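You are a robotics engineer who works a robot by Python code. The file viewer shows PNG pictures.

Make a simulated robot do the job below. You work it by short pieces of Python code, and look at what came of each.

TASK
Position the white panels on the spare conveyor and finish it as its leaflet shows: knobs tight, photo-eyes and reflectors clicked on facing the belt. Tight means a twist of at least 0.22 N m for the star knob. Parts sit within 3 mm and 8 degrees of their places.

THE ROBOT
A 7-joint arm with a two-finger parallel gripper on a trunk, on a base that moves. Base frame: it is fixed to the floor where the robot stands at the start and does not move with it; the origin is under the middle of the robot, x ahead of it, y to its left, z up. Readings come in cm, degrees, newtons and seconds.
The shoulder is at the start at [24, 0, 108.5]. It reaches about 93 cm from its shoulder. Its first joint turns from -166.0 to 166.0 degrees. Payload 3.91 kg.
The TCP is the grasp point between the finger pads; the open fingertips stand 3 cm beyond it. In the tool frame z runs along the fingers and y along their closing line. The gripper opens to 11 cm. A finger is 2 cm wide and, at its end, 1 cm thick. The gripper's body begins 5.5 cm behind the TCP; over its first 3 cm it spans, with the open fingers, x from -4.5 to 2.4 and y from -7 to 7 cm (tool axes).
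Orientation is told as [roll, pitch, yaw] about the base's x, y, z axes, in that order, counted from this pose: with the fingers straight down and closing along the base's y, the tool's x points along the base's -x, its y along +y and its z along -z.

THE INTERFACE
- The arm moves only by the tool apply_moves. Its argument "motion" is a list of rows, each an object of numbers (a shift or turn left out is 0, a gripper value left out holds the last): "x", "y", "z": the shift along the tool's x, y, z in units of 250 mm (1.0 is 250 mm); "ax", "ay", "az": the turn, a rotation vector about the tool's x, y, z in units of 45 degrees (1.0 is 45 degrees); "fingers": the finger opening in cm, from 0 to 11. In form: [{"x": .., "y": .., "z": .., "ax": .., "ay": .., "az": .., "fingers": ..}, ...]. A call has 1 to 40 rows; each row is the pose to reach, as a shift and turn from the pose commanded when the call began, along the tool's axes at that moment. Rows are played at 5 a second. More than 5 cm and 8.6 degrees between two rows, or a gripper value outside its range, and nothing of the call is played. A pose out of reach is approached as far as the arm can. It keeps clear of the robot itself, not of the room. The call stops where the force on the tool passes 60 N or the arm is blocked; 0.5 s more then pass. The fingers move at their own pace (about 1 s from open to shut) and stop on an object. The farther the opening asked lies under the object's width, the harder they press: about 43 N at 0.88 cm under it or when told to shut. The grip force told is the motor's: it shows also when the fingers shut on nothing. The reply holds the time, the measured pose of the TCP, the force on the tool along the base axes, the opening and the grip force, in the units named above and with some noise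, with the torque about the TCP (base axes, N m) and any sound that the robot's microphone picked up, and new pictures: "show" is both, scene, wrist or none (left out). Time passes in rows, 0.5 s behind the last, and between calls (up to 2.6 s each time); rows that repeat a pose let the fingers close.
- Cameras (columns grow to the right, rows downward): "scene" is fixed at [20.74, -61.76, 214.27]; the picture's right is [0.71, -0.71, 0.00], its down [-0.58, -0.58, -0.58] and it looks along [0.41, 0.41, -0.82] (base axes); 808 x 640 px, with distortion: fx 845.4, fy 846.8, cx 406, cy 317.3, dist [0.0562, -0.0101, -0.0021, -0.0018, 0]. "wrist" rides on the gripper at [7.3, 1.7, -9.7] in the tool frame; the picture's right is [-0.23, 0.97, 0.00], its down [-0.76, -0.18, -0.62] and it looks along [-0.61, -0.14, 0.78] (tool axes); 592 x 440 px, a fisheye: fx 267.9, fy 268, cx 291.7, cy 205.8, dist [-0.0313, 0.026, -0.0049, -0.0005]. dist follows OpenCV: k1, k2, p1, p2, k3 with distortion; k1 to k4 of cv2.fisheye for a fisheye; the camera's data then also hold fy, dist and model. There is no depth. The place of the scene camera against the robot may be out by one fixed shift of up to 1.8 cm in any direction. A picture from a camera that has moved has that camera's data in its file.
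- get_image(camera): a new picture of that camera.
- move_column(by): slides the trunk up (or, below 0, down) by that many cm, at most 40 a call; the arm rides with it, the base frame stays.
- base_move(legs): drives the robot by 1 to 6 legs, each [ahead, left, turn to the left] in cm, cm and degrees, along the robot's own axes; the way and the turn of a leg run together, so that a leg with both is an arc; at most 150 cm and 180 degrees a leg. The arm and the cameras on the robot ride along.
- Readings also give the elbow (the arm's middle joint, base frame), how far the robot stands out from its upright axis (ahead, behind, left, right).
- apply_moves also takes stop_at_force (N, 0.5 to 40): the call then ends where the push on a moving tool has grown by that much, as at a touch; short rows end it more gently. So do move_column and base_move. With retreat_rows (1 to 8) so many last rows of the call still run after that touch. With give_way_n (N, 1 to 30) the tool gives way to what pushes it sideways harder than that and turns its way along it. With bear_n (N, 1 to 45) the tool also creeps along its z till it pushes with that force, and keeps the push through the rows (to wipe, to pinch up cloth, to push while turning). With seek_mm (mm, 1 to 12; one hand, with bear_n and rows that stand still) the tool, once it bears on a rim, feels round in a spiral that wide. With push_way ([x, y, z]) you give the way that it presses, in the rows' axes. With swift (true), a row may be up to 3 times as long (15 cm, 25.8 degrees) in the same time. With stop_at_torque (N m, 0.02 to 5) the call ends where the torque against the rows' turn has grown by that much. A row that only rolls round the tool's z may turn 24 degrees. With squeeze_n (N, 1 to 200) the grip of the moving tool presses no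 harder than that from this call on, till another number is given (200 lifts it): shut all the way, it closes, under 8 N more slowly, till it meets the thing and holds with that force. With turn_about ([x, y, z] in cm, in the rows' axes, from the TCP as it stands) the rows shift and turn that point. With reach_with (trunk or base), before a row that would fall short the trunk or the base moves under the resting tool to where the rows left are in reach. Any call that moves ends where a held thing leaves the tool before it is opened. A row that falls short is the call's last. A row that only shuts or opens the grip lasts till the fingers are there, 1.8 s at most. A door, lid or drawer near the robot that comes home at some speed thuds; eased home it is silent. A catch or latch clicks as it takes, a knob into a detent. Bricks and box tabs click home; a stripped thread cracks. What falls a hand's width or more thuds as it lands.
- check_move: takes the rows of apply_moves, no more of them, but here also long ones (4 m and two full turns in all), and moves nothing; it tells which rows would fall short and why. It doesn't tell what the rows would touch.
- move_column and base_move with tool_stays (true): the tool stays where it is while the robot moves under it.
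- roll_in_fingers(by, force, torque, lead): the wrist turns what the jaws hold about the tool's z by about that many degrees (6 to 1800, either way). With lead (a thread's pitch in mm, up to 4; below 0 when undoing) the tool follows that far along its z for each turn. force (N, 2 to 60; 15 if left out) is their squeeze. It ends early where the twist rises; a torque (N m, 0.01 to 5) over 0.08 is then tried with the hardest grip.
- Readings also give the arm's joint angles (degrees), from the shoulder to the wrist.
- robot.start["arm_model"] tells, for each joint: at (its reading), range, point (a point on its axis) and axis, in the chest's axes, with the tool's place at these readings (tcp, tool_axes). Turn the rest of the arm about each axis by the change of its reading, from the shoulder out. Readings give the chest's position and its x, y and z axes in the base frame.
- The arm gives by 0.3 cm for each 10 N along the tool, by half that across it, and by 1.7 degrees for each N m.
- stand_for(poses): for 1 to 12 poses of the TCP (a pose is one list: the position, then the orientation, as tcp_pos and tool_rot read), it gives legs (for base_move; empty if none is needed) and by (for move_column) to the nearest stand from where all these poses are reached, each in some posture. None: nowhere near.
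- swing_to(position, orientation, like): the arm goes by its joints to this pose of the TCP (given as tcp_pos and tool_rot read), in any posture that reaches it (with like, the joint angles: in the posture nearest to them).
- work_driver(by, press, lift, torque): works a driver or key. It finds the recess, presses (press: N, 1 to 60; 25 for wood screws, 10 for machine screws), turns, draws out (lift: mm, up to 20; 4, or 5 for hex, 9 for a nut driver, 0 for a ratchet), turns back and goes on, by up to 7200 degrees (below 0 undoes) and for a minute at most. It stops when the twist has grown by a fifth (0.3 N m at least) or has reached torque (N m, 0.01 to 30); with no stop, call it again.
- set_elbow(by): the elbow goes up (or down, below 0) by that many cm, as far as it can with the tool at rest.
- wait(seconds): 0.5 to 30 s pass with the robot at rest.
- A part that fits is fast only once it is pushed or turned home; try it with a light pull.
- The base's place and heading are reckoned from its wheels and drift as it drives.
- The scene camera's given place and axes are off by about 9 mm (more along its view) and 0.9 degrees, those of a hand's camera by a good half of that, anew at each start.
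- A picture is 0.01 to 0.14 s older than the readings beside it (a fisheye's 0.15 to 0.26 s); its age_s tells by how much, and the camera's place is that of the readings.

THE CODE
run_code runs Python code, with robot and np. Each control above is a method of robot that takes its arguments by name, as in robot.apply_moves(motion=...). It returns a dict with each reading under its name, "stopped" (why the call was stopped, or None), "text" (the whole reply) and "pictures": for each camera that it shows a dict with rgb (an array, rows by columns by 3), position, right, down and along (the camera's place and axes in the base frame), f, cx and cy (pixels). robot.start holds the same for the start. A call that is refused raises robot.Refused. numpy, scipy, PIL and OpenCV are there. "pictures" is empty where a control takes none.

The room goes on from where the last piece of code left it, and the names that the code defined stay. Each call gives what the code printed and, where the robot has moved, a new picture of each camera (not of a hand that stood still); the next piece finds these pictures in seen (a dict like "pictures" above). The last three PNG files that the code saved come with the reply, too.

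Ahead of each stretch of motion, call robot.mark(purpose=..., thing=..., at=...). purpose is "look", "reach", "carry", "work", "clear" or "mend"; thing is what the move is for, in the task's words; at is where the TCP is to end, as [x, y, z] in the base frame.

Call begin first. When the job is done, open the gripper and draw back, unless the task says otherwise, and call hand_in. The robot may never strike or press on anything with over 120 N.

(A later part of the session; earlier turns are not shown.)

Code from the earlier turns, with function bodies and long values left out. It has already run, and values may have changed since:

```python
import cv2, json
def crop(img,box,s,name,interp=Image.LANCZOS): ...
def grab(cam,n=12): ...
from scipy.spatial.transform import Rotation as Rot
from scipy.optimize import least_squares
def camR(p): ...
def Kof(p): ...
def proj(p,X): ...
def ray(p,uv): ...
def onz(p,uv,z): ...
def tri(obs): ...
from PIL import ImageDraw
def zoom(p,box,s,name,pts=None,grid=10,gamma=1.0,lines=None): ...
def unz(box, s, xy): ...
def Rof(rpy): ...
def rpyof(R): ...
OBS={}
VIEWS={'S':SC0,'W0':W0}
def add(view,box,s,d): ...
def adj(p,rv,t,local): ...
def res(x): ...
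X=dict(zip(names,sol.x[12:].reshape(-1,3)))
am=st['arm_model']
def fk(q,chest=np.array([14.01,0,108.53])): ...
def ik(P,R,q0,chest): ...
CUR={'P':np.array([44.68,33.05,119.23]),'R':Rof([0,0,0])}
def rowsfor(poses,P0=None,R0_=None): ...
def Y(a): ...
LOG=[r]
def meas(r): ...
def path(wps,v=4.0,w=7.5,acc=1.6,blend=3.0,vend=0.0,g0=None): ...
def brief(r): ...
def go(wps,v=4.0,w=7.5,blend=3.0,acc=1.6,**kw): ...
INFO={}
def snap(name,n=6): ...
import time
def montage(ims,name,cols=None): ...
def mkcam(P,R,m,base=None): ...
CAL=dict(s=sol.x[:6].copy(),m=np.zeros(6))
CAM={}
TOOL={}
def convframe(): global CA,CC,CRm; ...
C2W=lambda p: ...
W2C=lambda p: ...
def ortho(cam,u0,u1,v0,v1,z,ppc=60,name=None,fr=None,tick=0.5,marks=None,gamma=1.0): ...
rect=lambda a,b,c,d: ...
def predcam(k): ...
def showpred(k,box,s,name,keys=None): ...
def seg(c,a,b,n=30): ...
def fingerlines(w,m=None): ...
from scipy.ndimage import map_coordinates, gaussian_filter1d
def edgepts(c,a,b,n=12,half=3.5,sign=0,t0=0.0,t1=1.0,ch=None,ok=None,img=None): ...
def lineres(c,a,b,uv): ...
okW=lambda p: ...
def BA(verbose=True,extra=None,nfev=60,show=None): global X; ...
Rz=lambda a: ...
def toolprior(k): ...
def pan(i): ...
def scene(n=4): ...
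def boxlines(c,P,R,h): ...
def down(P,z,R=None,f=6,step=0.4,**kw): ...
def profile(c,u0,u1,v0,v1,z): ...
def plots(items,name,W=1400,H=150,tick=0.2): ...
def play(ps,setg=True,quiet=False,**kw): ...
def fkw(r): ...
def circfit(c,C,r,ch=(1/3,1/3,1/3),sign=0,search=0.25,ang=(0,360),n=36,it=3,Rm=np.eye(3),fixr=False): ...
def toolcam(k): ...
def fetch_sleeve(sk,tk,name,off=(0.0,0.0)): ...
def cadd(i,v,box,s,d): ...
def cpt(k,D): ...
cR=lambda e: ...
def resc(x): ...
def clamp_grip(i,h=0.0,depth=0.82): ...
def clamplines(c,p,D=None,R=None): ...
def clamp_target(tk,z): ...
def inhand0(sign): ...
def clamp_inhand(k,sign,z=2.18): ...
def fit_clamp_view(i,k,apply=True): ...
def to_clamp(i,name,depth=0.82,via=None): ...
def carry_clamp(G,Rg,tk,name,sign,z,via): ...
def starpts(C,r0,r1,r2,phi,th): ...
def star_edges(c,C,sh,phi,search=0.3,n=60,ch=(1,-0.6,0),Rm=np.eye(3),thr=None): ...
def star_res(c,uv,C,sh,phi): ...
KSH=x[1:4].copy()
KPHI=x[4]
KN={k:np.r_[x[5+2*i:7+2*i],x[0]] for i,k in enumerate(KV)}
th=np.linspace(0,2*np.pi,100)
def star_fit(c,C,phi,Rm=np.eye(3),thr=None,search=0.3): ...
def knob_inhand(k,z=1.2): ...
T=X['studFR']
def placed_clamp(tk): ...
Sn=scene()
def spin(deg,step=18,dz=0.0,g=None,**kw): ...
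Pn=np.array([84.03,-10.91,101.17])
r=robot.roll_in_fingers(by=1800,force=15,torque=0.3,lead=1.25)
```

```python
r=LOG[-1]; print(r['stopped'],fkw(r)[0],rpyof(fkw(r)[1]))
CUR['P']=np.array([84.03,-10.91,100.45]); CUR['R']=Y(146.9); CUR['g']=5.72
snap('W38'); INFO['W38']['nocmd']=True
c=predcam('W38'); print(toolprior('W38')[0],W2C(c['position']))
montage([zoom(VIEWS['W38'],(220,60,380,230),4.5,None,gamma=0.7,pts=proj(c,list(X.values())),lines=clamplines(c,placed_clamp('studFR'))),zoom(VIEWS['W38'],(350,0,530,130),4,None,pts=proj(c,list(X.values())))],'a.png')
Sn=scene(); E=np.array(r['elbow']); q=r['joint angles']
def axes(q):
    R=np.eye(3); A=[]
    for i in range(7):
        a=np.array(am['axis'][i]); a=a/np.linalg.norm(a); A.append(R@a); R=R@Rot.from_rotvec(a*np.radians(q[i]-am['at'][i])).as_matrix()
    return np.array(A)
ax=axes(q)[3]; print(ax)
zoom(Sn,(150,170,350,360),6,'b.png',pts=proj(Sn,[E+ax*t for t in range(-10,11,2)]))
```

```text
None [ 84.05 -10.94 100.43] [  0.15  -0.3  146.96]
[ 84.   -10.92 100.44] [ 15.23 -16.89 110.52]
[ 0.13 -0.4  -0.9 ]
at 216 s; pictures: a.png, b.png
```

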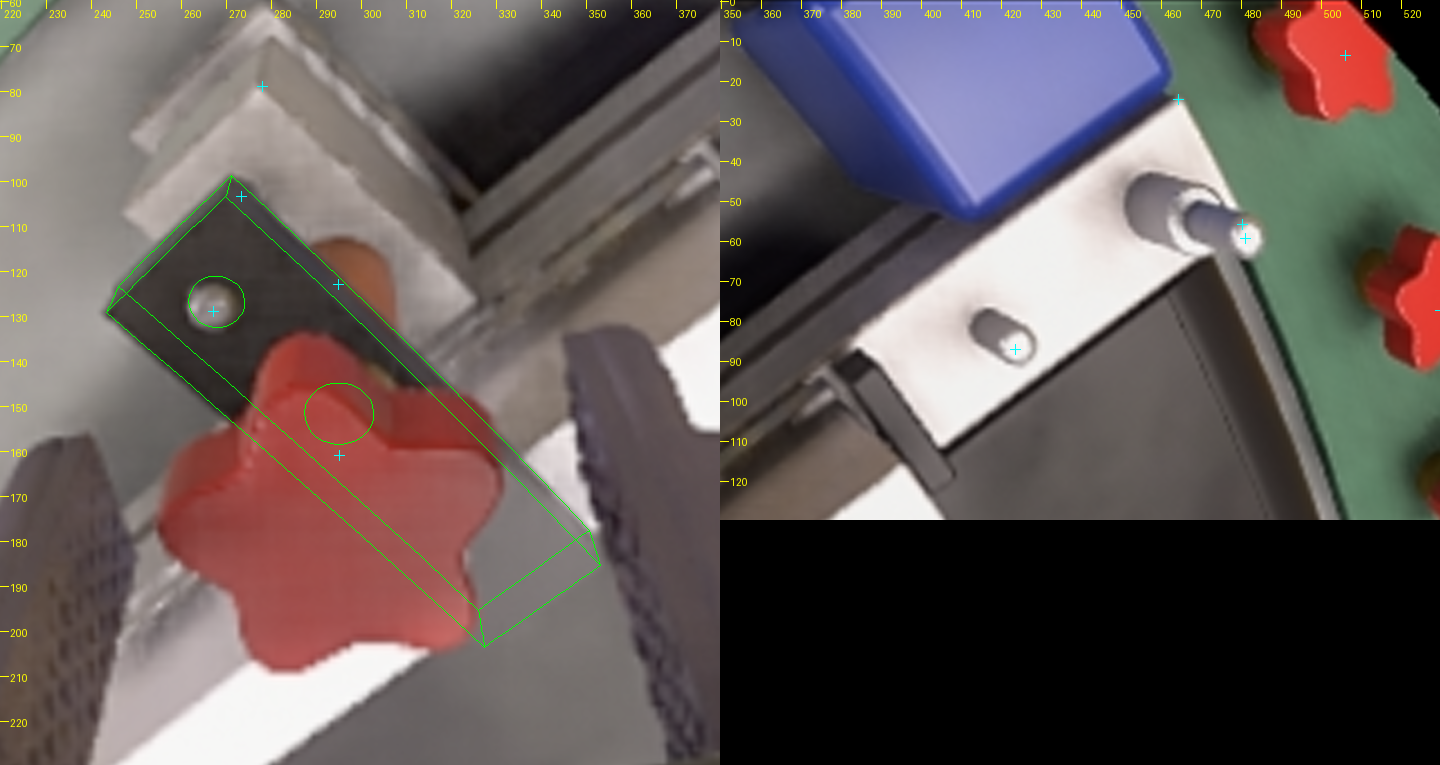

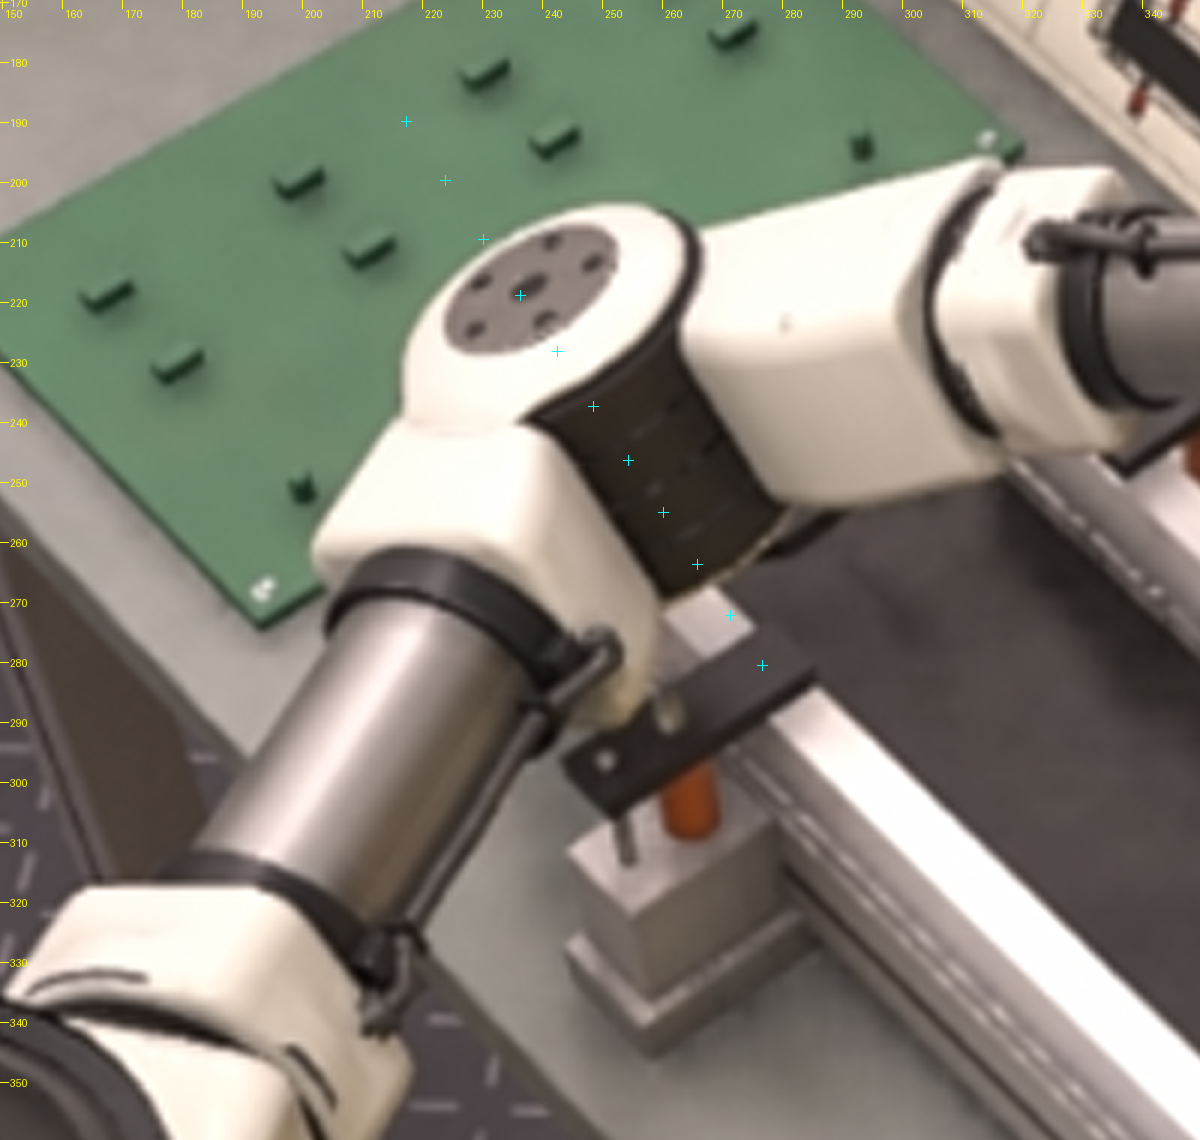

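```python
RED=(1,-1,0)
def star_edges(c,C,sh,phi,search=0.3,n=60,ch=RED,Rm=np.eye(3),thr=None):
    g=np.asarray(c['rgb'],float)@np.array(ch,float); th=np.linspace(0,2*np.pi,n,endpoint=False) if thr is None else thr
    P=starpts([0,0,0],*sh,phi,th); s=np.arange(-search-0.1,search+0.1,0.01); out=[]
    for p in P:
        d=p/np.linalg.norm(p); uv=proj(c,np.array(C)+(p+s[:,None]*d)@Rm.T)
        if uv.min()<2 or uv[:,0].max()>g.shape[1]-2: continue
        pr=map_coordinates(g,uv[:,::-1].T,order=3,prefilter=False,mode='nearest'); gr=-np.gradient(gaussian_filter1d(pr,2))
        i=np.argmax(np.where(np.abs(s)<=search,gr,-1e9)); out.append(uv[i])
    return np.array(out)
def knob_sil(c,C,phi,ss=4,box=None):
    """soft silhouette of the star prism"""
    x0,y0,x1,y1=box; m=np.zeros(((y1-y0)*ss,(x1-x0)*ss),np.uint8); th=np.linspace(0,2*np.pi,120,endpoint=False)
    for dz in np.linspace(0,1.3,8):
        uv=(proj(c,starpts(np.array(C)-[0,0,dz]*np.array([0,0,c.get('up',1)]),*KSH,phi,th))-[x0,y0]+0.5)*ss-0.5
        cv2.fillPoly(m,[np.round(uv*16).astype(np.int32)],255,cv2.LINE_AA,4)
    return cv2.resize(m.astype(np.float32)/255,(x1-x0,y1-y0),interpolation=cv2.INTER_AREA)
def knob_fit(c,C,phi0=None,free='xy',name=None):
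    uv=proj(c,C)[0]; R=int(np.linalg.norm(proj(c,np.array(C)+[2,0,0])[0]-uv)*1.0+np.linalg.norm(proj(c,np.array(C)+[0,2,0])[0]-uv)*0.7)
    box=(int(uv[0])-R,int(uv[1])-R,int(uv[0])+R,int(uv[1])+R); im=np.asarray(c['rgb'],float)[box[1]:box[3],box[0]:box[2]]
    red=np.clip(((im[...,0]-im[...,1])/(im[...,0]+im[...,1]+8)-0.10)/0.14,0,1)*np.clip(1.6-3*(im[...,1]-im[...,2])/(im[...,1]+5),0,1)
    def mk(x): return np.array(C)+(np.r_[x[0],x[1],0] if free=='xy' else np.r_[0,0,x[0]])
    f=lambda x:cv2.GaussianBlur(knob_sil(c,mk(x),x[2],box=box)-red.astype(np.float32),(0,0),0.8).ravel()
    if phi0 is None: phi0=min(np.radians(np.arange(0,72,6)),key=lambda p:(f([0,0,p])**2).sum())
    s=least_squares(lambda y:f(y-10),np.array([0,0,phi0])+10,diff_step=2e-3,loss='soft_l1',f_scale=0.3); x=s.x-10
    if name: zoom(c,box,7,name,lines=[proj(c,starpts(mk(x)-[0,0,dz*c.get('up',1)],*KSH,x[2],th)) for dz in(0,1.3)],gamma=0.7)
    return mk(x),np.degrees(x[2])%72,round(s.cost,1)
for k in('W36','W37','W38'):
    c=predcam(k); ct=toolcam(k); ct['up']=-1
    print(k,'z on axis',knob_fit(c,[84.0,-10.93,99.8],free='z',name='a.png'),'in tool',knob_fit(ct,[0,0,1.2]))
Sn=scene(); print('scene',knob_fit(Sn,[84.0,-10.93,99.6],free='z',name='b.png'))
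```

```text
W36 z on axis (array([ 84.  , -10.93, 100.08]), np.float64(69.0373355345313), np.float64(22.0)) in tool (array([ 0.07, -0.04,  1.2 ]), np.float64(36.537473238537146), np.float64(22.9))
W37 z on axis (array([ 84.  , -10.93,  99.99]), np.float64(68.75580617574845), np.float64(98.6)) in tool (array([ 0.08, -0.04,  1.2 ]), np.float64(37.276240517518396), np.float64(80.8))
W38 z on axis (array([ 84.  , -10.93,  99.55]), np.float64(38.28152461963768), np.float64(54.7)) in tool (array([-0.14, -0.05,  1.2 ]), np.float64(1.2881540558955764), np.float64(84.3))
scene (array([ 84.  , -10.93, 117.24]), np.float64(70.4823735814639), np.float64(26.3))
at 216 s; pictures: a.png, b.png
```

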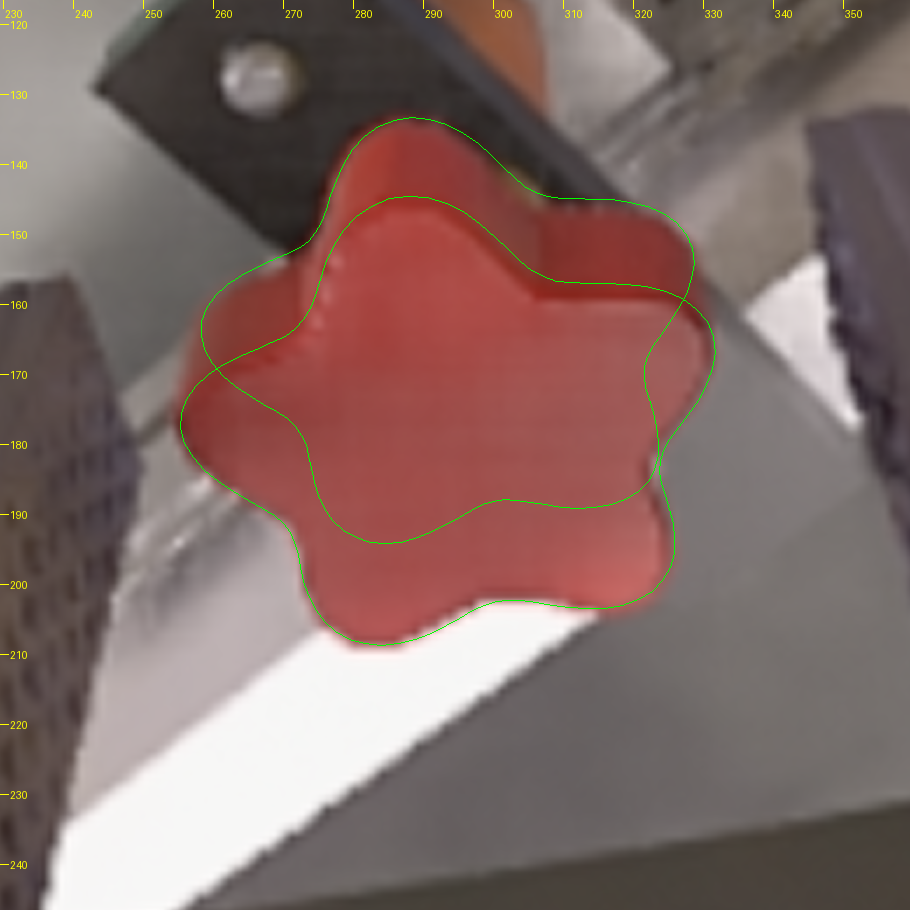

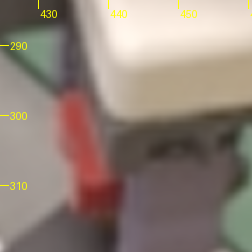

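```python
r=spin(-288,step=24,dz=-0.15,g=4.7)
r=robot.roll_in_fingers(by=540,force=15,torque=0.3,lead=1.25); LOG.append(r); print(r['text'])
```

```text
t 219.0 tcp [83.94, -10.94, 100.55] rot [0.3, 0.0, 75.1] F [0.6, 0.0, -0.3] M [-0.01, 0.02, -0.03] w 4.73 ff 0.0 q [-39.9, 109.3, 87.7, 100.6, -109.6, -88.8, -136.1] elb [63.63, 19.08, 120.58] col [-60.4, 7.9] STOP None | joints allow a turn about the tool's z of: [310.0, -40.0]
   fk [ 84.04 -10.89 100.7 ] CUR [ 84.03 -10.91 100.6 ] [ 0.   0.  74.9]
time: 235.2
tcp_pos: [83.98, -10.95, 100.52]
tool_rot: [-0.2, 0.4, -19.3]
force: [0.2, -0.8, -0.3]
mean force: [0.07, 0.26, 0.24]
moment: [0.01, -0.01, -0.03]
grip_width: 5.71
finger_force: 0.0
joint angles: [-37.1, 92.8, 74.2, 100.4, -96.2, -105.1, -45.4]
elbow: [65.93, 18.71, 111.39]
trunk travel left (down, up): [-60.3, 8.0]
robot x, y, heading: [11.19, 0.18, -0.2]
stands out: [77.7, 34.0, 34.0, 34.0]
chest position: [25.33, 0.0, 108.84]
chest axes: [[1.0, -0.0023, 0.0], [0.0023, 1.0, 0.0], [0.0, 0.0, 1.0]]
fingers rolled: 138.0
strokes: 3
stopped: the twist at the wrist rose to the torque asked for
at 235 s; pictures: scene, wrist
```

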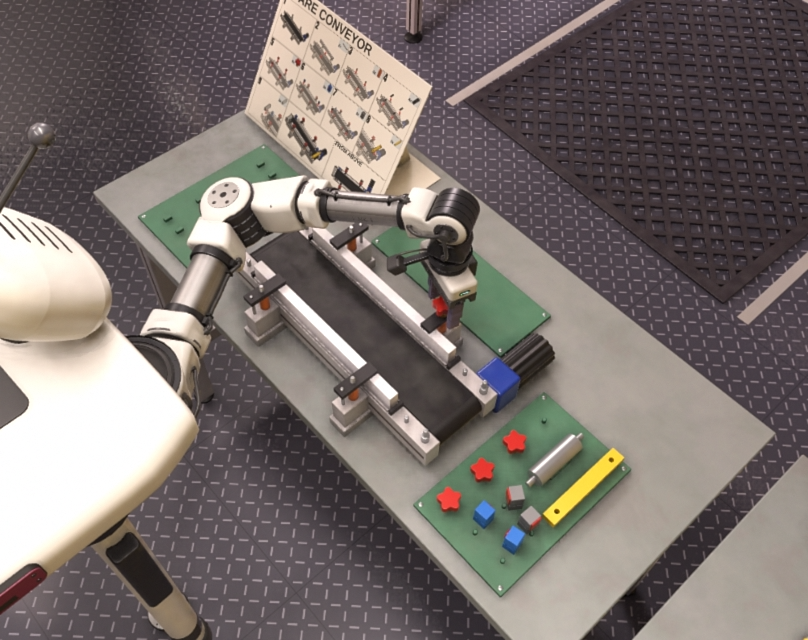

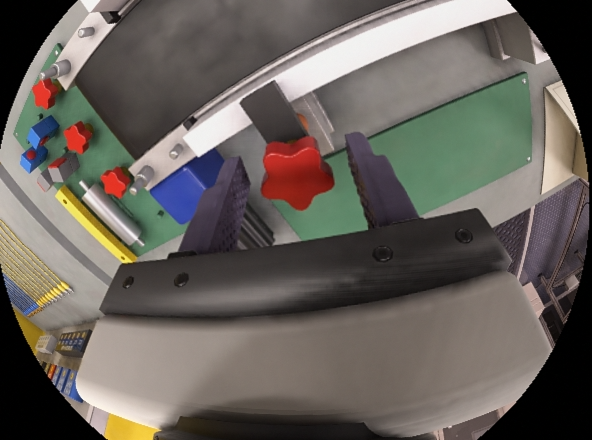

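```python
def resync(P=None):
    r=LOG[-1]; Pm,Rm=meas(r); Pf,Rf=fkw(r); P=CUR['P'] if P is None else P
    CUR['P']=np.r_[P[:2],(Pm[2]+Pf[2])/2]; CUR['R']=Y(rpyof(Rot.from_matrix([Rm,Rf]).mean().as_matrix())[2]); CUR['g']=r['grip_width']
resync(); snap('W39'); INFO['W39']['nocmd']=True
print(knob_fit(predcam('W39'),[84.0,-10.93,99.55],free='z',name='a.png'),rpyof(CUR['R']))
def to_knob(k,name,yaw):
    P,R=CUR['P'].copy(),CUR['R']; K=KN[k]; Rk=Y(yaw)
    wps=[([P[0],P[1],104],R,5.7),([K[0],K[1]+2.5,103],Y(yaw+np.clip(rpyof(R)[2]-yaw,-6,6)),5.1),([K[0],K[1],94.5],Rk,5.1)]
    t=robot.check_move(motion=rowsfor(wps+[([K[0],K[1],89.7],Rk)]))['text']; print(t); assert 'every row' in t
    robot.mark(purpose='clear',thing='star knob',at=[P[0],P[1],104])
    robot.mark(purpose='reach',thing='star knob',at=[round(K[0],1),round(K[1],1),89.8])
    go(wps,blend=3); snap(name)
    c=predcam(name); o=knob_fit(c,K,KPHI,name='b.png'); print('knob-map',o[0]-K,o[1:],'tool-cmd',toolprior(name)[0]-CUR['P'])
    return K,Rk,o[0]-K-(toolprior(name)[0]-CUR['P'])
K,Rk,d=to_knob('kn3','W40',-56.6)
```

```text
(array([ 84.  , -10.93,  99.57]), np.float64(50.2609790501888), np.float64(60.2)) [  0.     0.   -19.29]
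every row is in reach
t 238.2 tcp [78.43, -33.17, 94.46] rot [-0.4, 0.5, -56.8] F [0.7, 0.5, 0.4] M [0.01, 0.01, -0.02] w 5.14 ff 0.1 q [-9.2, 96.2, 87.1, 92.7, -96.8, -92.8, -27.2] elb [70.92, 2.1, 112.73] col [-60.3, 8.0] STOP None | joints allow a turn about the tool's z of: [200.0, -150.0]
   read-cmd [-0.11 -0.01 -0.04] fk-cmd [-0.12 -0.   -0.05] rot [ 0.2   0.61 -0.2 ] [ 0.15  0.49 -0.14]
knob-map [ 0.1  -0.11  0.  ] (np.float64(51.6791982395101), np.float64(5.7)) tool-cmd [-0.1  -0.02 -0.05]
at 238 s; pictures: scene, wrist, a.png, b.png
```

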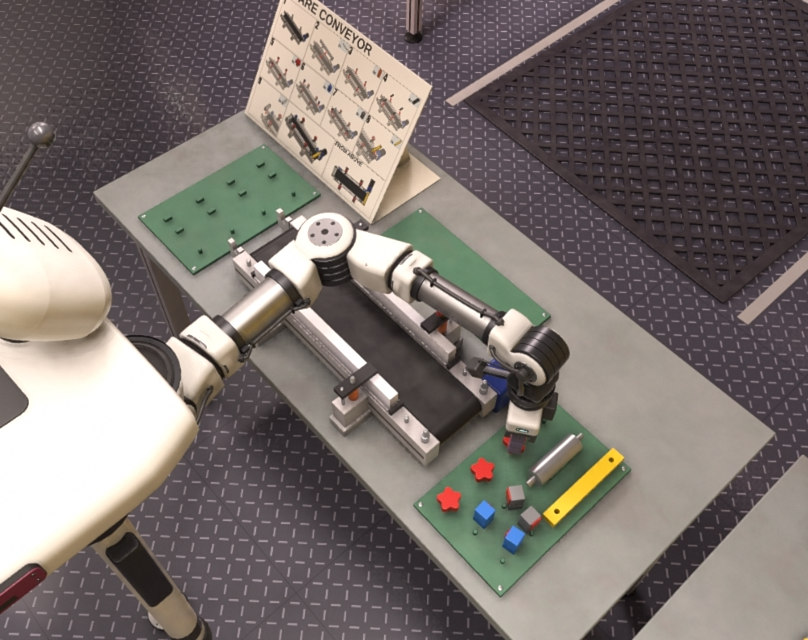

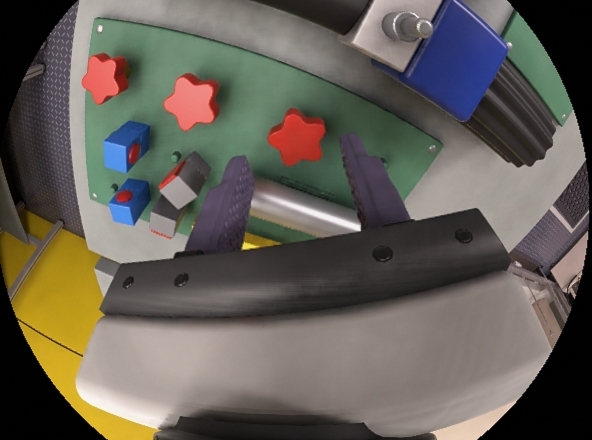

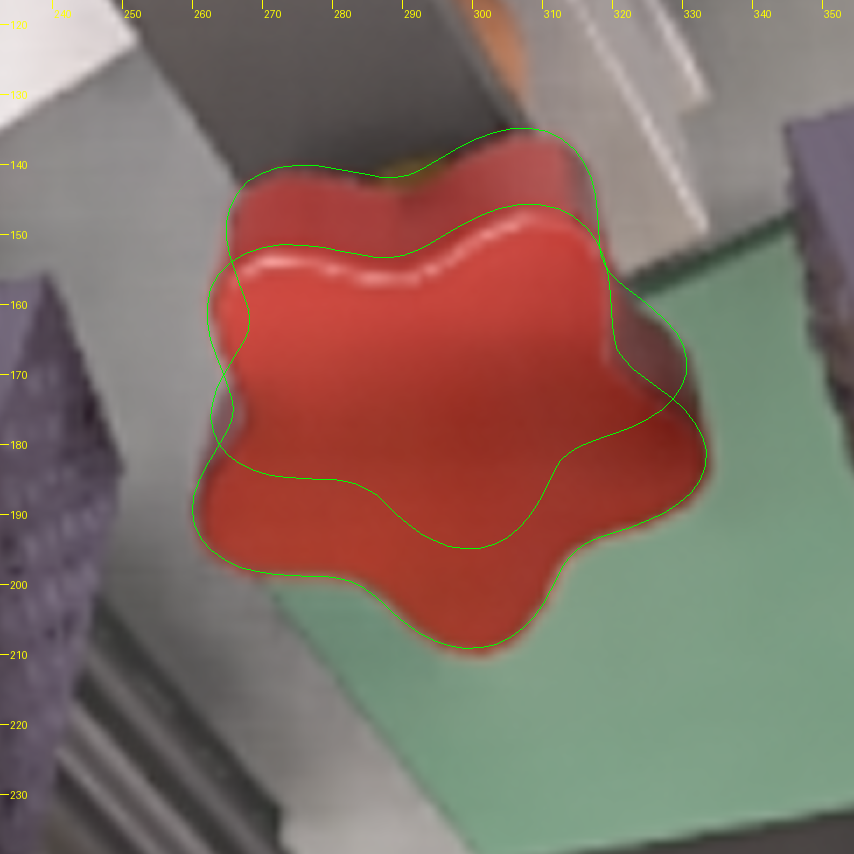

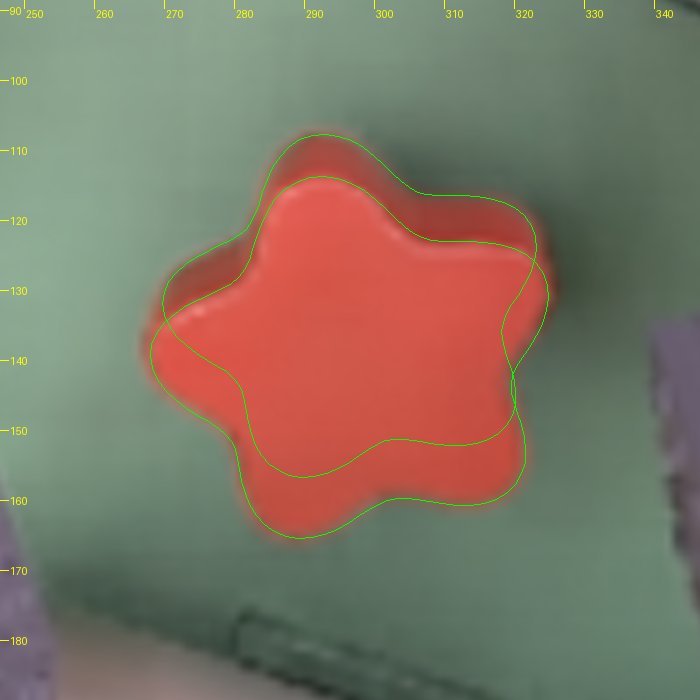

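```python
CUR['R']=Rot.from_rotvec([0.08,0.5,-0.1],degrees=True).as_matrix()@CUR['R']
INFO['W40']['nocmd']=True
def patches(v,keys,name,half=11,s=10,cols=6):
    c=CAM.get(v) or predcam(v); ims=[]; PB[v]={}
    for k in keys:
        uv=proj(c,X[k])[0]; b=(int(round(uv[0]))-half,int(round(uv[1]))-half); box=(b[0],b[1],b[0]+2*half+1,b[1]+2*half+1)
        im=zoom(VIEWS[v],box,s,None,pts=uv,grid=0); ImageDraw.Draw(im).text((3,3),v+' '+k,fill=(255,255,0)); ims.append(im); PB[v][k]=(box,uv)
    return ims
PB={}
jobs=[('W38',['pinFR','blkFR_or','pegFR','postF','railFRo','pegNR','postN','railNRo','mP1','mP4']),('W39',['pegFR','postF','pegNR','postN','mP1','mP4','mR2','railNRo']),('W34',['mR2','postF','railFRo','railFRi','mR1','postN']),('W40',['mR1','mR2','mR4','postF','railFRi','mP2'])]
ims=[]
for v,ks in jobs: ims+=patches(v,ks,None)
montage(ims,'a.png',6)
print({v:{k:((uv-np.array(b[:2])+0.5)*10-0.5).round(0).tolist() for k,(b,uv) in PB[v].items()} for v in PB})
```

```text
{'W38': {'pinFR': [116.0, 112.0], 'blkFR_or': [113.0, 113.0], 'pegFR': [110.0, 113.0], 'postF': [114.0, 117.0], 'railFRo': [117.0, 119.0], 'pegNR': [113.0, 112.0], 'postN': [111.0, 111.0], 'railNRo': [117.0, 113.0], 'mP1': [114.0, 115.0], 'mP4': [115.0, 110.0]}, 'W39': {'pegFR': [115.0, 110.0], 'postF': [113.0, 117.0], 'pegNR': [118.0, 119.0], 'postN': [114.0, 116.0], 'mP1': [115.0, 116.0], 'mP4': [117.0, 118.0], 'mR2': [111.0, 119.0], 'railNRo': [119.0, 117.0]}, 'W34': {'mR2': [111.0, 119.0], 'postF': [110.0, 113.0], 'railFRo': [111.0, 116.0], 'railFRi': [111.0, 110.0], 'mR1': [112.0, 114.0], 'postN': [119.0, 119.0]}, 'W40': {'mR1': [118.0, 111.0], 'mR2': [115.0, 111.0], 'mR4': [117.0, 119.0], 'postF': [111.0, 118.0], 'railFRi': [116.0, 115.0], 'mP2': [113.0, 112.0]}}
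at 238 s; pictures: a.png
```

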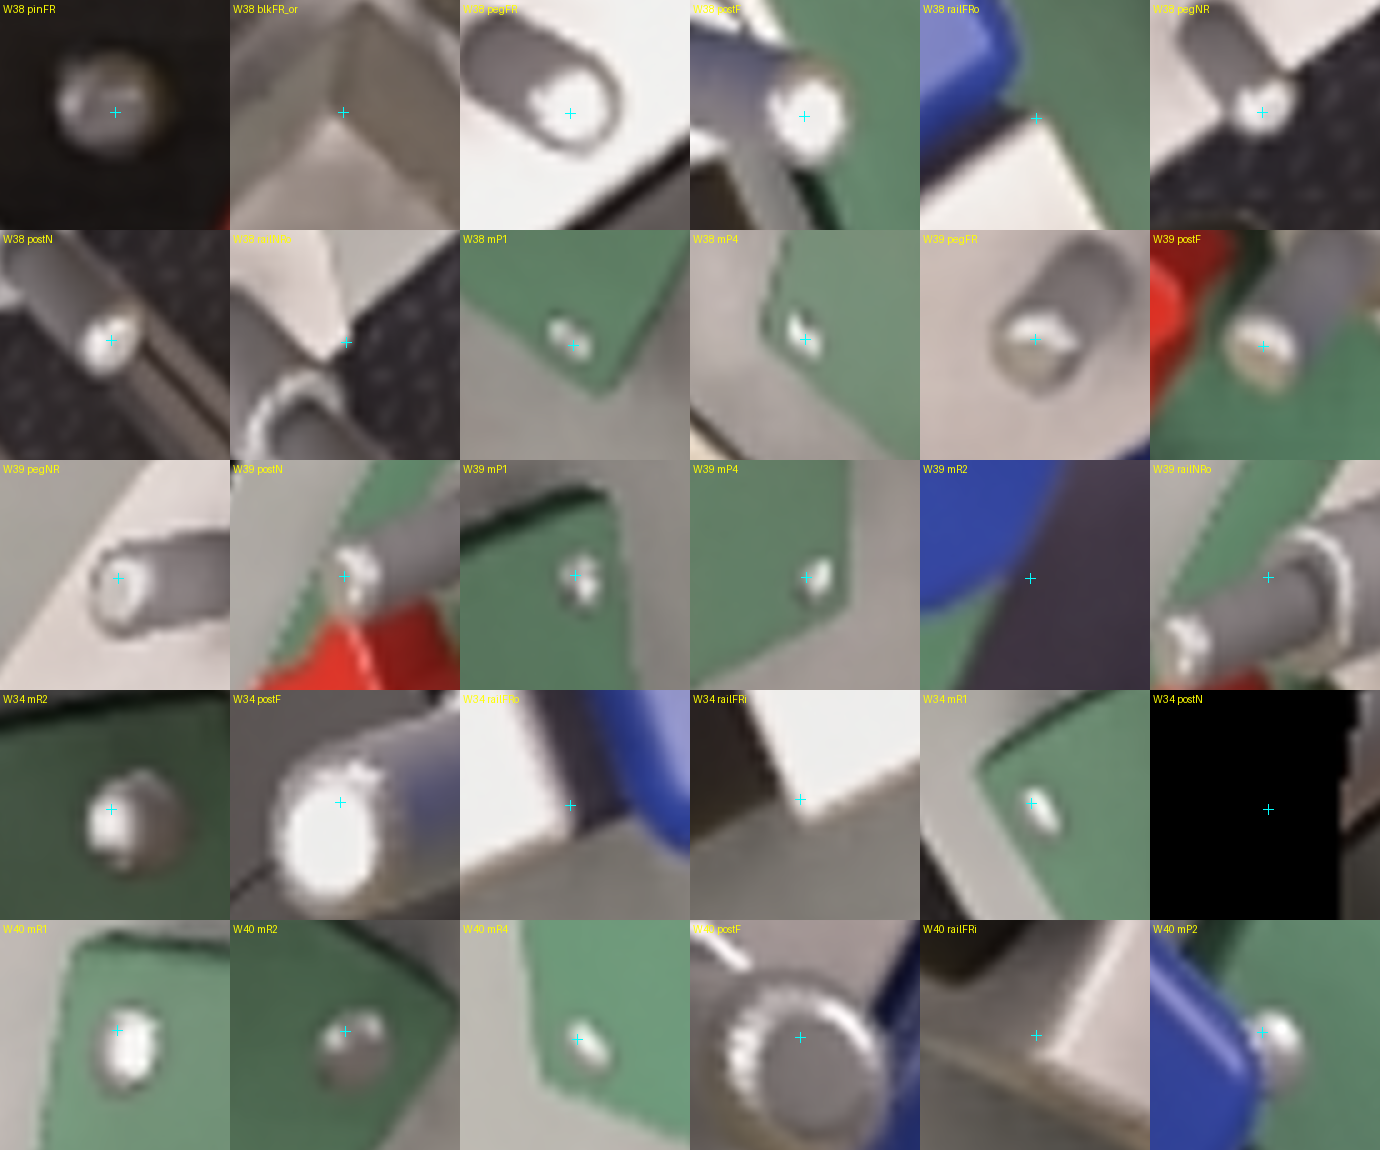

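```python
def addm(jobs,picks,cols=6,W=230,s=10):
    flat=[(v,k) for v,ks in jobs for k in ks]
    for i,(v,k) in enumerate(flat):
        if (v,k) in picks:
            px=np.array(picks[(v,k)],float)-[(i%cols)*W,(i//cols)*W]; assert 0<=px.min() and px.max()<W,(v,k); OBS[(v,k)]=unz(PB[v][k][0],s,px)
addm(jobs,{('W38','pinFR'):(106,108),('W38','blkFR_or'):(337,116),('W38','pegFR'):(575,110),('W38','postF'):(806,117),('W38','railFRo'):(1040,116),('W38','pegNR'):(1263,108),('W38','postN'):(108,344),('W38','mP1'):(570,340),('W38','mP4'):(802,336),
('W39','pegFR'):(1035,351),('W39','postF'):(1262,352),('W39','pegNR'):(118,591),('W39','postN'):(350,583),('W39','mP1'):(582,582),('W39','mP4'):(815,581),
('W34','mR2'):(133,824),('W34','postF'):(327,840),('W34','railFRo'):(577,838),('W34','railFRi'):(804,823),('W34','mR1'):(1040,812),
('W40','mR1'):(127,1050),('W40','mR2'):(354,1051),('W40','mR4'):(588,1047),('W40','postF'):(818,1079),('W40','railFRi'):(1040,1056),('W40','mP2'):(1272,1053)})
add('W35',(100,70,260,190),8,dict(railFRi=(190,360),railFRo=(288,566),pegFR=(610,332),postF=(213,528)))
t0=time.time(); BA(show=('stud','peg','post','fork','mR','kn')); print(time.time()-t0)
for v in('W34','W40'):
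    for k in KN:
        if (v,k) in(('W34','kn4'),('W34','kn3'),('W34','kn2'),('W40','kn3'),('W40','kn2'),('W40','kn1')): print(v,k,knob_fit(CAM[v],KN[k],KPHI))
```

```text
cost 143.17107499996777 scene [-0.76  0.78 -0.8   0.72  0.93 -0.22] mount [ 0.07 -0.56 -0.25 -0.33 -0.13 -0.42] sd [0.05 0.05 0.04 0.02 0.01 0.09] finger [0.97 3.02 0.08] fres 1.5916770333827064
W0 [-0.09 -0.29  0.08  0.2   0.04 -0.06] tool-cmd [ 0.21  0.02 -0.06] [-0.09 -0.29  0.08]
W1 [ 0.01  0.02  0.04 -0.03 -0.    0.07] tool-cmd [ 0.01 -0.01  0.08] [0.01 0.02 0.04]
W10 [ 0.03  0.01  0.03 -0.08  0.02 -0.12] tool-cmd [-0.06  0.1  -0.05] [ 0.13 -0.17 -0.01]
W12 [-0.03  0.02  0.05 -0.02  0.02  0.02] tool-cmd [-0.03  0.08  0.06] [-0.11  0.14 -0.02]
W14 [ 0.    0.01 -0.    0.11 -0.11  0.09] tool-cmd [ 0.12 -0.04  0.23] [-0.08  0.07  0.04]
W15 [ 0.01 -0.03 -0.04  0.   -0.01  0.01] tool-cmd [ 0.05  0.   -0.03] [-0.07  0.   -0.05]
W16 [ 0.    0.01 -0.01 -0.03 -0.06 -0.02] tool-cmd [-0.01 -0.03  0.2 ] [-0.13 -0.08 -0.02]
W17 [ 0.08 -0.02 -0.1   0.03 -0.02  0.01] tool-cmd [ 0.   -0.04  0.07] [ 0.01  0.04 -0.12]
W18 [-0.   -0.02 -0.01  0.05  0.04  0.  ] tool-cmd [-0.07 -0.04  0.11] [-0.06 -0.04 -0.19]
W19 [ 0.04  0.06  0.   -0.07  0.02 -0.02] tool-cmd [0.02 0.02 0.01] [-0.   -0.01 -0.17]
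W2 [-0.04  0.02  0.01  0.    0.04 -0.03] tool-cmd [ 0.01  0.17 -0.07] [ 0.14 -0.12 -0.07]
W20 [ 0.01  0.02  0.02  0.04 -0.04  0.08] tool-cmd [ 0.08 -0.01  0.25] [-0.02 -0.07 -0.17]
W3 [ 0.03 -0.01  0.07  0.07  0.03 -0.03] tool-cmd [0.19 0.02 0.04] [0.08 0.24 0.13]
W34 [-0.06  0.07 -0.04  0.02  0.07 -0.08] tool-cmd [-0.01  0.08 -0.1 ] [-0.12  0.2  -0.05]
W35 [-0.    0.02 -0.02 -0.03 -0.01  0.01] tool-cmd [-0.08 -0.06  0.11] [ 0.11 -0.1  -0.06]
W38 [-0.01  0.02  0.05 -0.02 -0.03  0.01] tool-cmd [-0.05 -0.04 -0.01] [0.05 0.38 0.04]
W39 [-0.08  0.06 -0.04 -0.02 -0.   -0.01] tool-cmd [-0.04 -0.02 -0.05] [-0.14  0.49 -0.04]
W4 [ 0.02 -0.03 -0.03  0.03  0.01  0.05] tool-cmd [ 0.02  0.04 -0.  ] [-0.32 -0.04 -0.04]
W40 [-0.04  0.03 -0.   -0.06  0.05 -0.03] tool-cmd [-0.19  0.03 -0.1 ] [ 0.15  0.54 -0.2 ]
  big W1 pegNL [0.04 1.1 ]
  big W4 blkFL_or [-1.89  0.04]
conv [74.55  1.46  0.  ] -2.458258392856706
forkFi [81.25 26.61 91.62] | forkFo [81.36 29.38 91.63] | forkNi [70.06 27.1  91.62] | forkNo [70.17 29.87 91.64] | kn1 [ 63.55 -32.53  88.57] | kn2 [ 70.99 -32.83  88.57] | kn3 [ 78.44 -33.18  88.57] | kn4 [ 85.9  -33.5   88.57] | mR1 [ 60.56 -29.31  85.64] | mR2 [ 89.7  -30.56  85.65] | mR3 [ 88.93 -48.21  85.65] | mR4 [ 59.79 -46.96  85.65] | pegFL [82.03 22.37 93.18] | pegFR [ 80.21 -19.96  93.19] | pegNL [68.85 22.93 93.18] | pegNR [ 67.03 -19.4   93.18] | postF [ 80.04 -24.34  95.01] | postN [ 66.86 -23.8   95.  ] | studFL [85.04 13.01 97.68] | studFLb [85.04 13.02 91.87] | studFR [ 84.03 -10.97  97.67] | studFRb [ 84.03 -10.98  91.87] | studNL [65.05 13.85 97.68] | studNLb [65.07 13.86 91.86] | studNR [ 64.03 -10.1   97.68] | studNRb [ 64.03 -10.1   91.87]
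10.868499994277954
W34 kn2 (array([ 70.9 , -32.88,  88.57]), np.float64(52.12744637339273), np.float64(19.3))
W34 kn3 (array([ 78.49, -33.2 ,  88.57]), np.float64(51.92977410707431), np.float64(5.0))
W34 kn4 (array([ 86.02, -33.53,  88.57]), np.float64(51.67402423248423), np.float64(3.5))
W40 kn1 (array([ 63.45, -32.57,  88.57]), np.float64(52.111267694331175), np.float64(6.4))
W40 kn2 (array([ 70.98, -32.9 ,  88.57]), np.float64(51.59703437822553), np.float64(3.2))
W40 kn3 (array([ 78.52, -33.21,  88.57]), np.float64(51.67713833876742), np.float64(5.5))
at 238 s; pictures: none, as the robot has not moved
```

```python
CUR['P']=CUR['P']+[-0.13,0.02,-0.05]
KN['kn3'][:2]=[78.52,-33.21]; KN['kn2'][:2]=[71.0,-32.88]; KN['kn1'][:2]=[63.5,-32.55]
def carry_knob(G,Rk,tk,name,yaw,zc=104.0):
    go([(G,Rk,5.0)],v=2.0); play([(G,Rk,2.5)])
    T=X[tk]; y0=rpyof(Rk)[2]
    robot.mark(purpose='carry',thing='star knob',at=[round(T[0],1),round(T[1],1),101.2])
    d=(T-G)[:2]; d=np.r_[d/np.linalg.norm(d),0]
    wps=[([G[0],G[1],95],Rk),(np.r_[G[:2],zc]+3*d,Y(y0+(yaw-y0)*0.22)),(np.r_[T[:2],zc+0.3]-1.5*d,Y(yaw-(yaw-y0)*0.04)),([T[0],T[1],102.7],Y(yaw))]
    t=robot.check_move(motion=rowsfor(wps))['text']; print(t); assert 'every row' in t
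    go(wps,blend=4); snap(name)
    ct=toolcam(name); ct['up']=-1; o=knob_fit(ct,[0,0,1.2],None); print('in hand',o,'tool',toolprior(name)[0],'cmd',CUR['P'],'stud',T)
    c=predcam(name); C=toolprior(name)
    zoom(c,(220,60,380,230),6,'a.png',lines=clamplines(c,placed_clamp(tk))+[proj(ct,starpts(o[0]+[0,0,dz],*KSH,np.radians(o[1]),th)) for dz in(0,1.3)],pts=proj(c,list(X.values())),gamma=0.7)
    ks=[k for k in X if k[:3] in('peg','pos','rai','for','pin','blk') and k[-1]!='b' and (lambda u:15<u[0]<577 and 12<u[1]<215 and not(225<u[0]<375 and u[1]>135) and np.hypot(u[0]-292,u[1]-206)<290)(proj(c,X[k])[0])]
    ks=sorted(ks,key=lambda k:np.linalg.norm(X[k]-T))[:12]
    if ks: montage(patches(name,ks,None),'b.png',6)
    return o
G=np.r_[KN['kn3'][:2],89.77]
o=carry_knob(G,Rk,'studFL','W41',51.4,zc=105.2)
```

```text
t 239.4 tcp [78.63, -33.33, 89.84] rot [-0.2, -0.1, -56.8] F [0.3, -0.2, 1.1] M [0.0, -0.02, 0.01] w 5.14 ff 0.1 q [-9.2, 92.7, 90.7, 93.2, -92.8, -89.0, -27.3] elb [71.54, 2.25, 110.94] col [-60.3, 8.0] STOP None | joints allow a turn about the tool's z of: [200.0, -140.0]
   read-cmd [ 0.11 -0.12  0.07] fk-cmd [ 0.13 -0.11 -0.05] rot [-0.19  0.11 -0.2 ] [-0.18  0.13 -0.18]
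t 240.4 tcp [78.62, -33.32, 89.79] rot [-0.3, -0.1, -56.3] F [-0.1, 0.2, -0.2] M [-0.03, -0.02, 0.02] w 3.65 ff 42.8 q [-9.2, 92.7, 90.7, 93.2, -92.8, -89.0, -27.9] elb [71.54, 2.25, 110.94] col [-60.3, 8.0] STOP None | mean force: [0.01, 0.23, -0.06] | joints allow a turn about the tool's z of: [200.0, -140.0]
   read-cmd [ 0.1  -0.11  0.02] fk-cmd [ 0.13 -0.11 -0.05] rot [-0.25  0.19  0.3 ] [-0.18  0.13  0.42]
every row is in reach
t 244.7 tcp [84.79, 13.02, 102.73] rot [-0.1, 0.2, 51.7] F [-0.3, 0.3, 0.8] M [0.0, 0.0, 0.02] w 3.65 ff 42.5 q [-64.8, 102.8, 80.4, 96.6, -104.3, -97.7, -85.6] elb [53.31, 30.17, 117.47] col [-60.3, 8.0] STOP None | joints allow a turn about the tool's z of: [260.0, -90.0]
   read-cmd [-0.25  0.01  0.03] fk-cmd [-0.15 -0.05  0.12] rot [-0.22  0.05  0.3 ] [-0.37  0.09  0.19]
in hand (array([ 0.15, -0.02,  1.2 ]), np.float64(0.8438650204086158), np.float64(34.8)) tool [ 84.9   13.   102.76] cmd [ 85.04  13.01 102.7 ] stud [85.04 13.01 97.68]
at 245 s; pictures: scene, wrist, a.png, b.png
```

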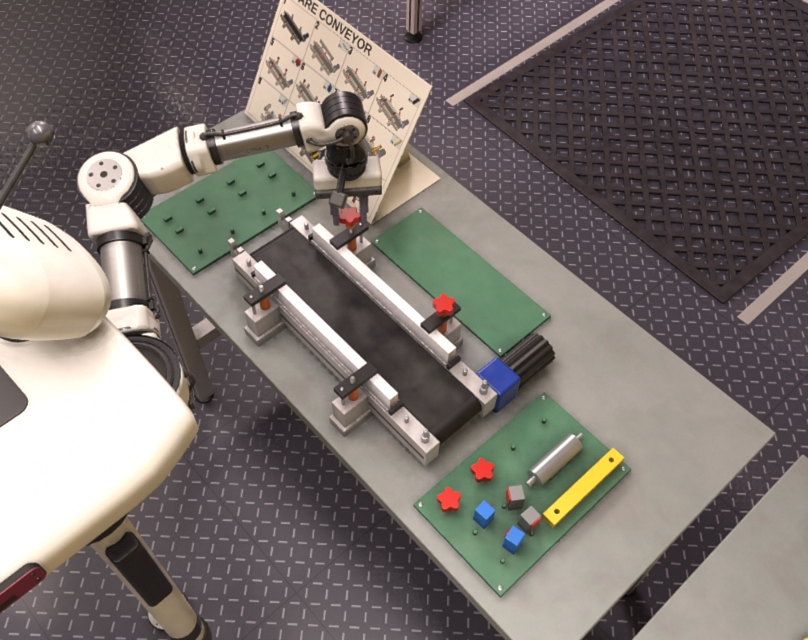

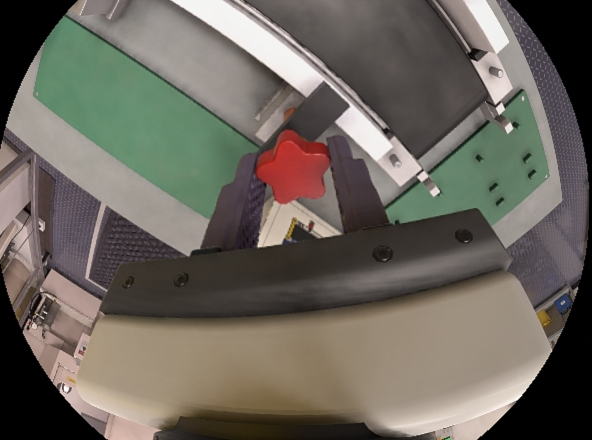

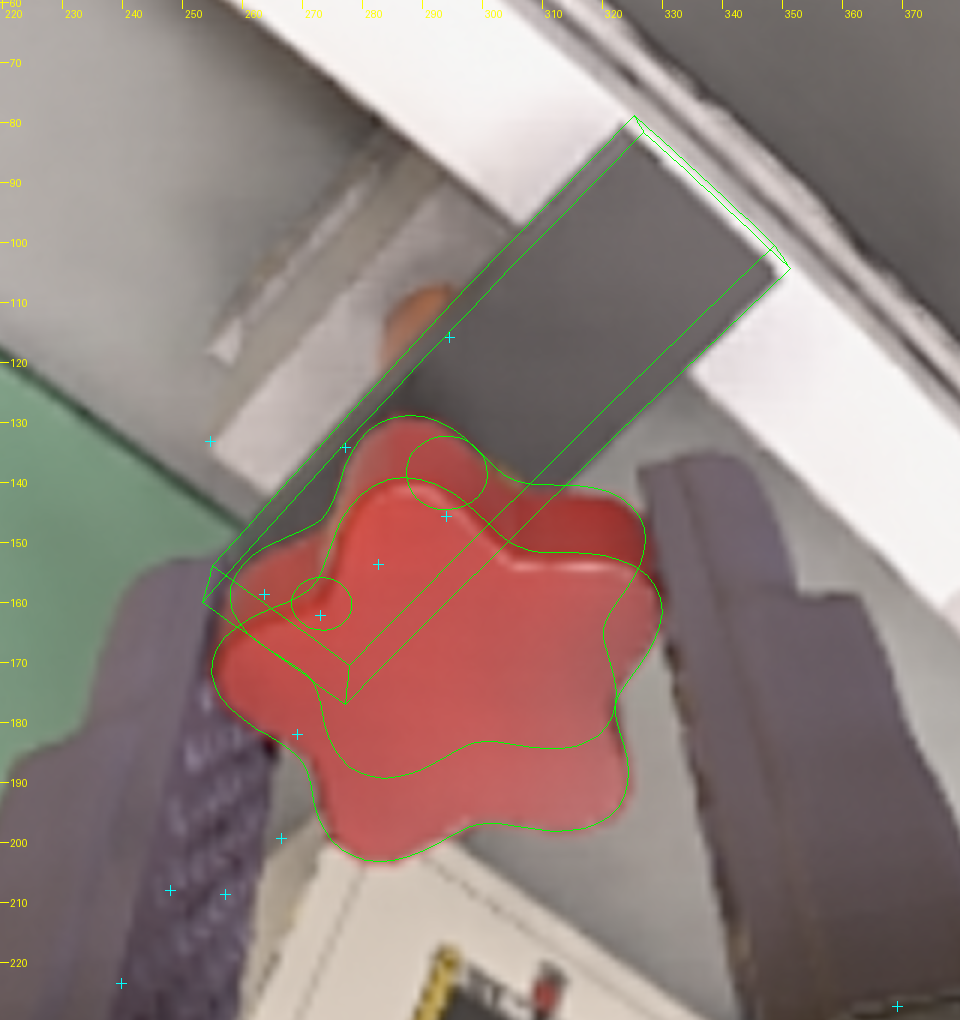

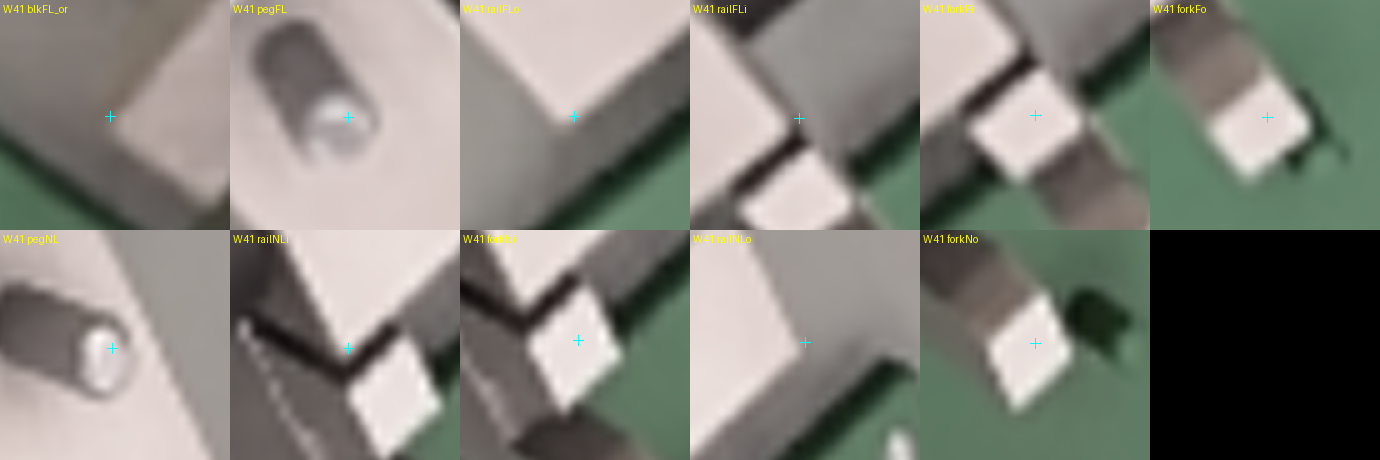

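```python
def locate(v,picks,keys=None,cols=6,W=230,s=10,store=True):
    keys=keys or list(PB[v]); ob={}
    for k,p in picks.items():
        i=keys.index(k); px=np.array(p,float)-[(i%cols)*W,(i//cols)*W]; assert 0<=px.min() and px.max()<W,k; ob[k]=unz(PB[v][k][0],s,px)
    P,R=toolprior(v); pose=lambda d:(P+d[3:],Rot.from_rotvec(d[:3],degrees=True).as_matrix()@R)
    f=lambda d:np.r_[d[:3]/0.1,d[3:]/0.1,((proj(mkcam(*pose(d),CAL['m']),[X[k] for k in ob])-list(ob.values()))/0.4).ravel()]
    sl=least_squares(f,np.zeros(6),loss='soft_l1'); TOOL[v]=pose(sl.x); CAM[v]=mkcam(*TOOL[v],CAL['m'],VIEWS[v])
    if store:
        for k in ob: OBS[(v,k)]=ob[k]
    print('located',TOOL[v][0],rpyof(TOOL[v][1]),'shift',sl.x,'rms px',np.sqrt(np.mean(sl.fun[6:]**2))*0.4); return TOOL[v]
Pt,Rt_=locate('W41',dict(blkFL_or=(115,128),pegFL=(340,127),railFLo=(565,129),forkFi=(1026,124),forkFo=(1260,125),pegNL=(103,360),railNLi=(342,355),forkNi=(574,347),railNLo=(800,352),forkNo=(1030,351)))
KOFF=np.array([0.13,-0.01,0])
d=(X['studFL']-(Pt+Rt_@(KOFF+[0,0,4.15])))[:2]; print(d)
r=play([(CUR['P']+np.r_[d*0.8,-0.4],CUR['R'])]); snap('W42')
c=predcam('W42'); print(toolprior('W42')[0]); montage(patches('W42',list(PB['W41']),None),'b.png',6)
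```

```text
located [ 84.79  12.96 102.79] [-0.11  0.3  51.63] shift [-0.01  0.01 -0.   -0.11 -0.04  0.03] rms px 0.23458424523561133
[0.34 0.18]
t 245.2 tcp [85.16, 13.16, 102.31] rot [-0.1, 0.2, 51.7] F [1.3, 0.6, -1.6] M [0.0, 0.03, 0.04] w 3.65 ff 43.2 q [-64.5, 102.4, 80.9, 96.0, -103.7, -97.5, -85.2] elb [53.52, 30.15, 117.29] col [-60.3, 8.0] STOP None | joints allow a turn about the tool's z of: [250.0, -90.0]
   read-cmd [-0.15 -0.    0.01] fk-cmd [-0.08  0.04  0.03] rot [-0.22  0.05  0.3 ] [-0.28  0.13  0.26]
[ 85.19  13.18 102.34]
at 245 s; pictures: scene, wrist, b.png
```

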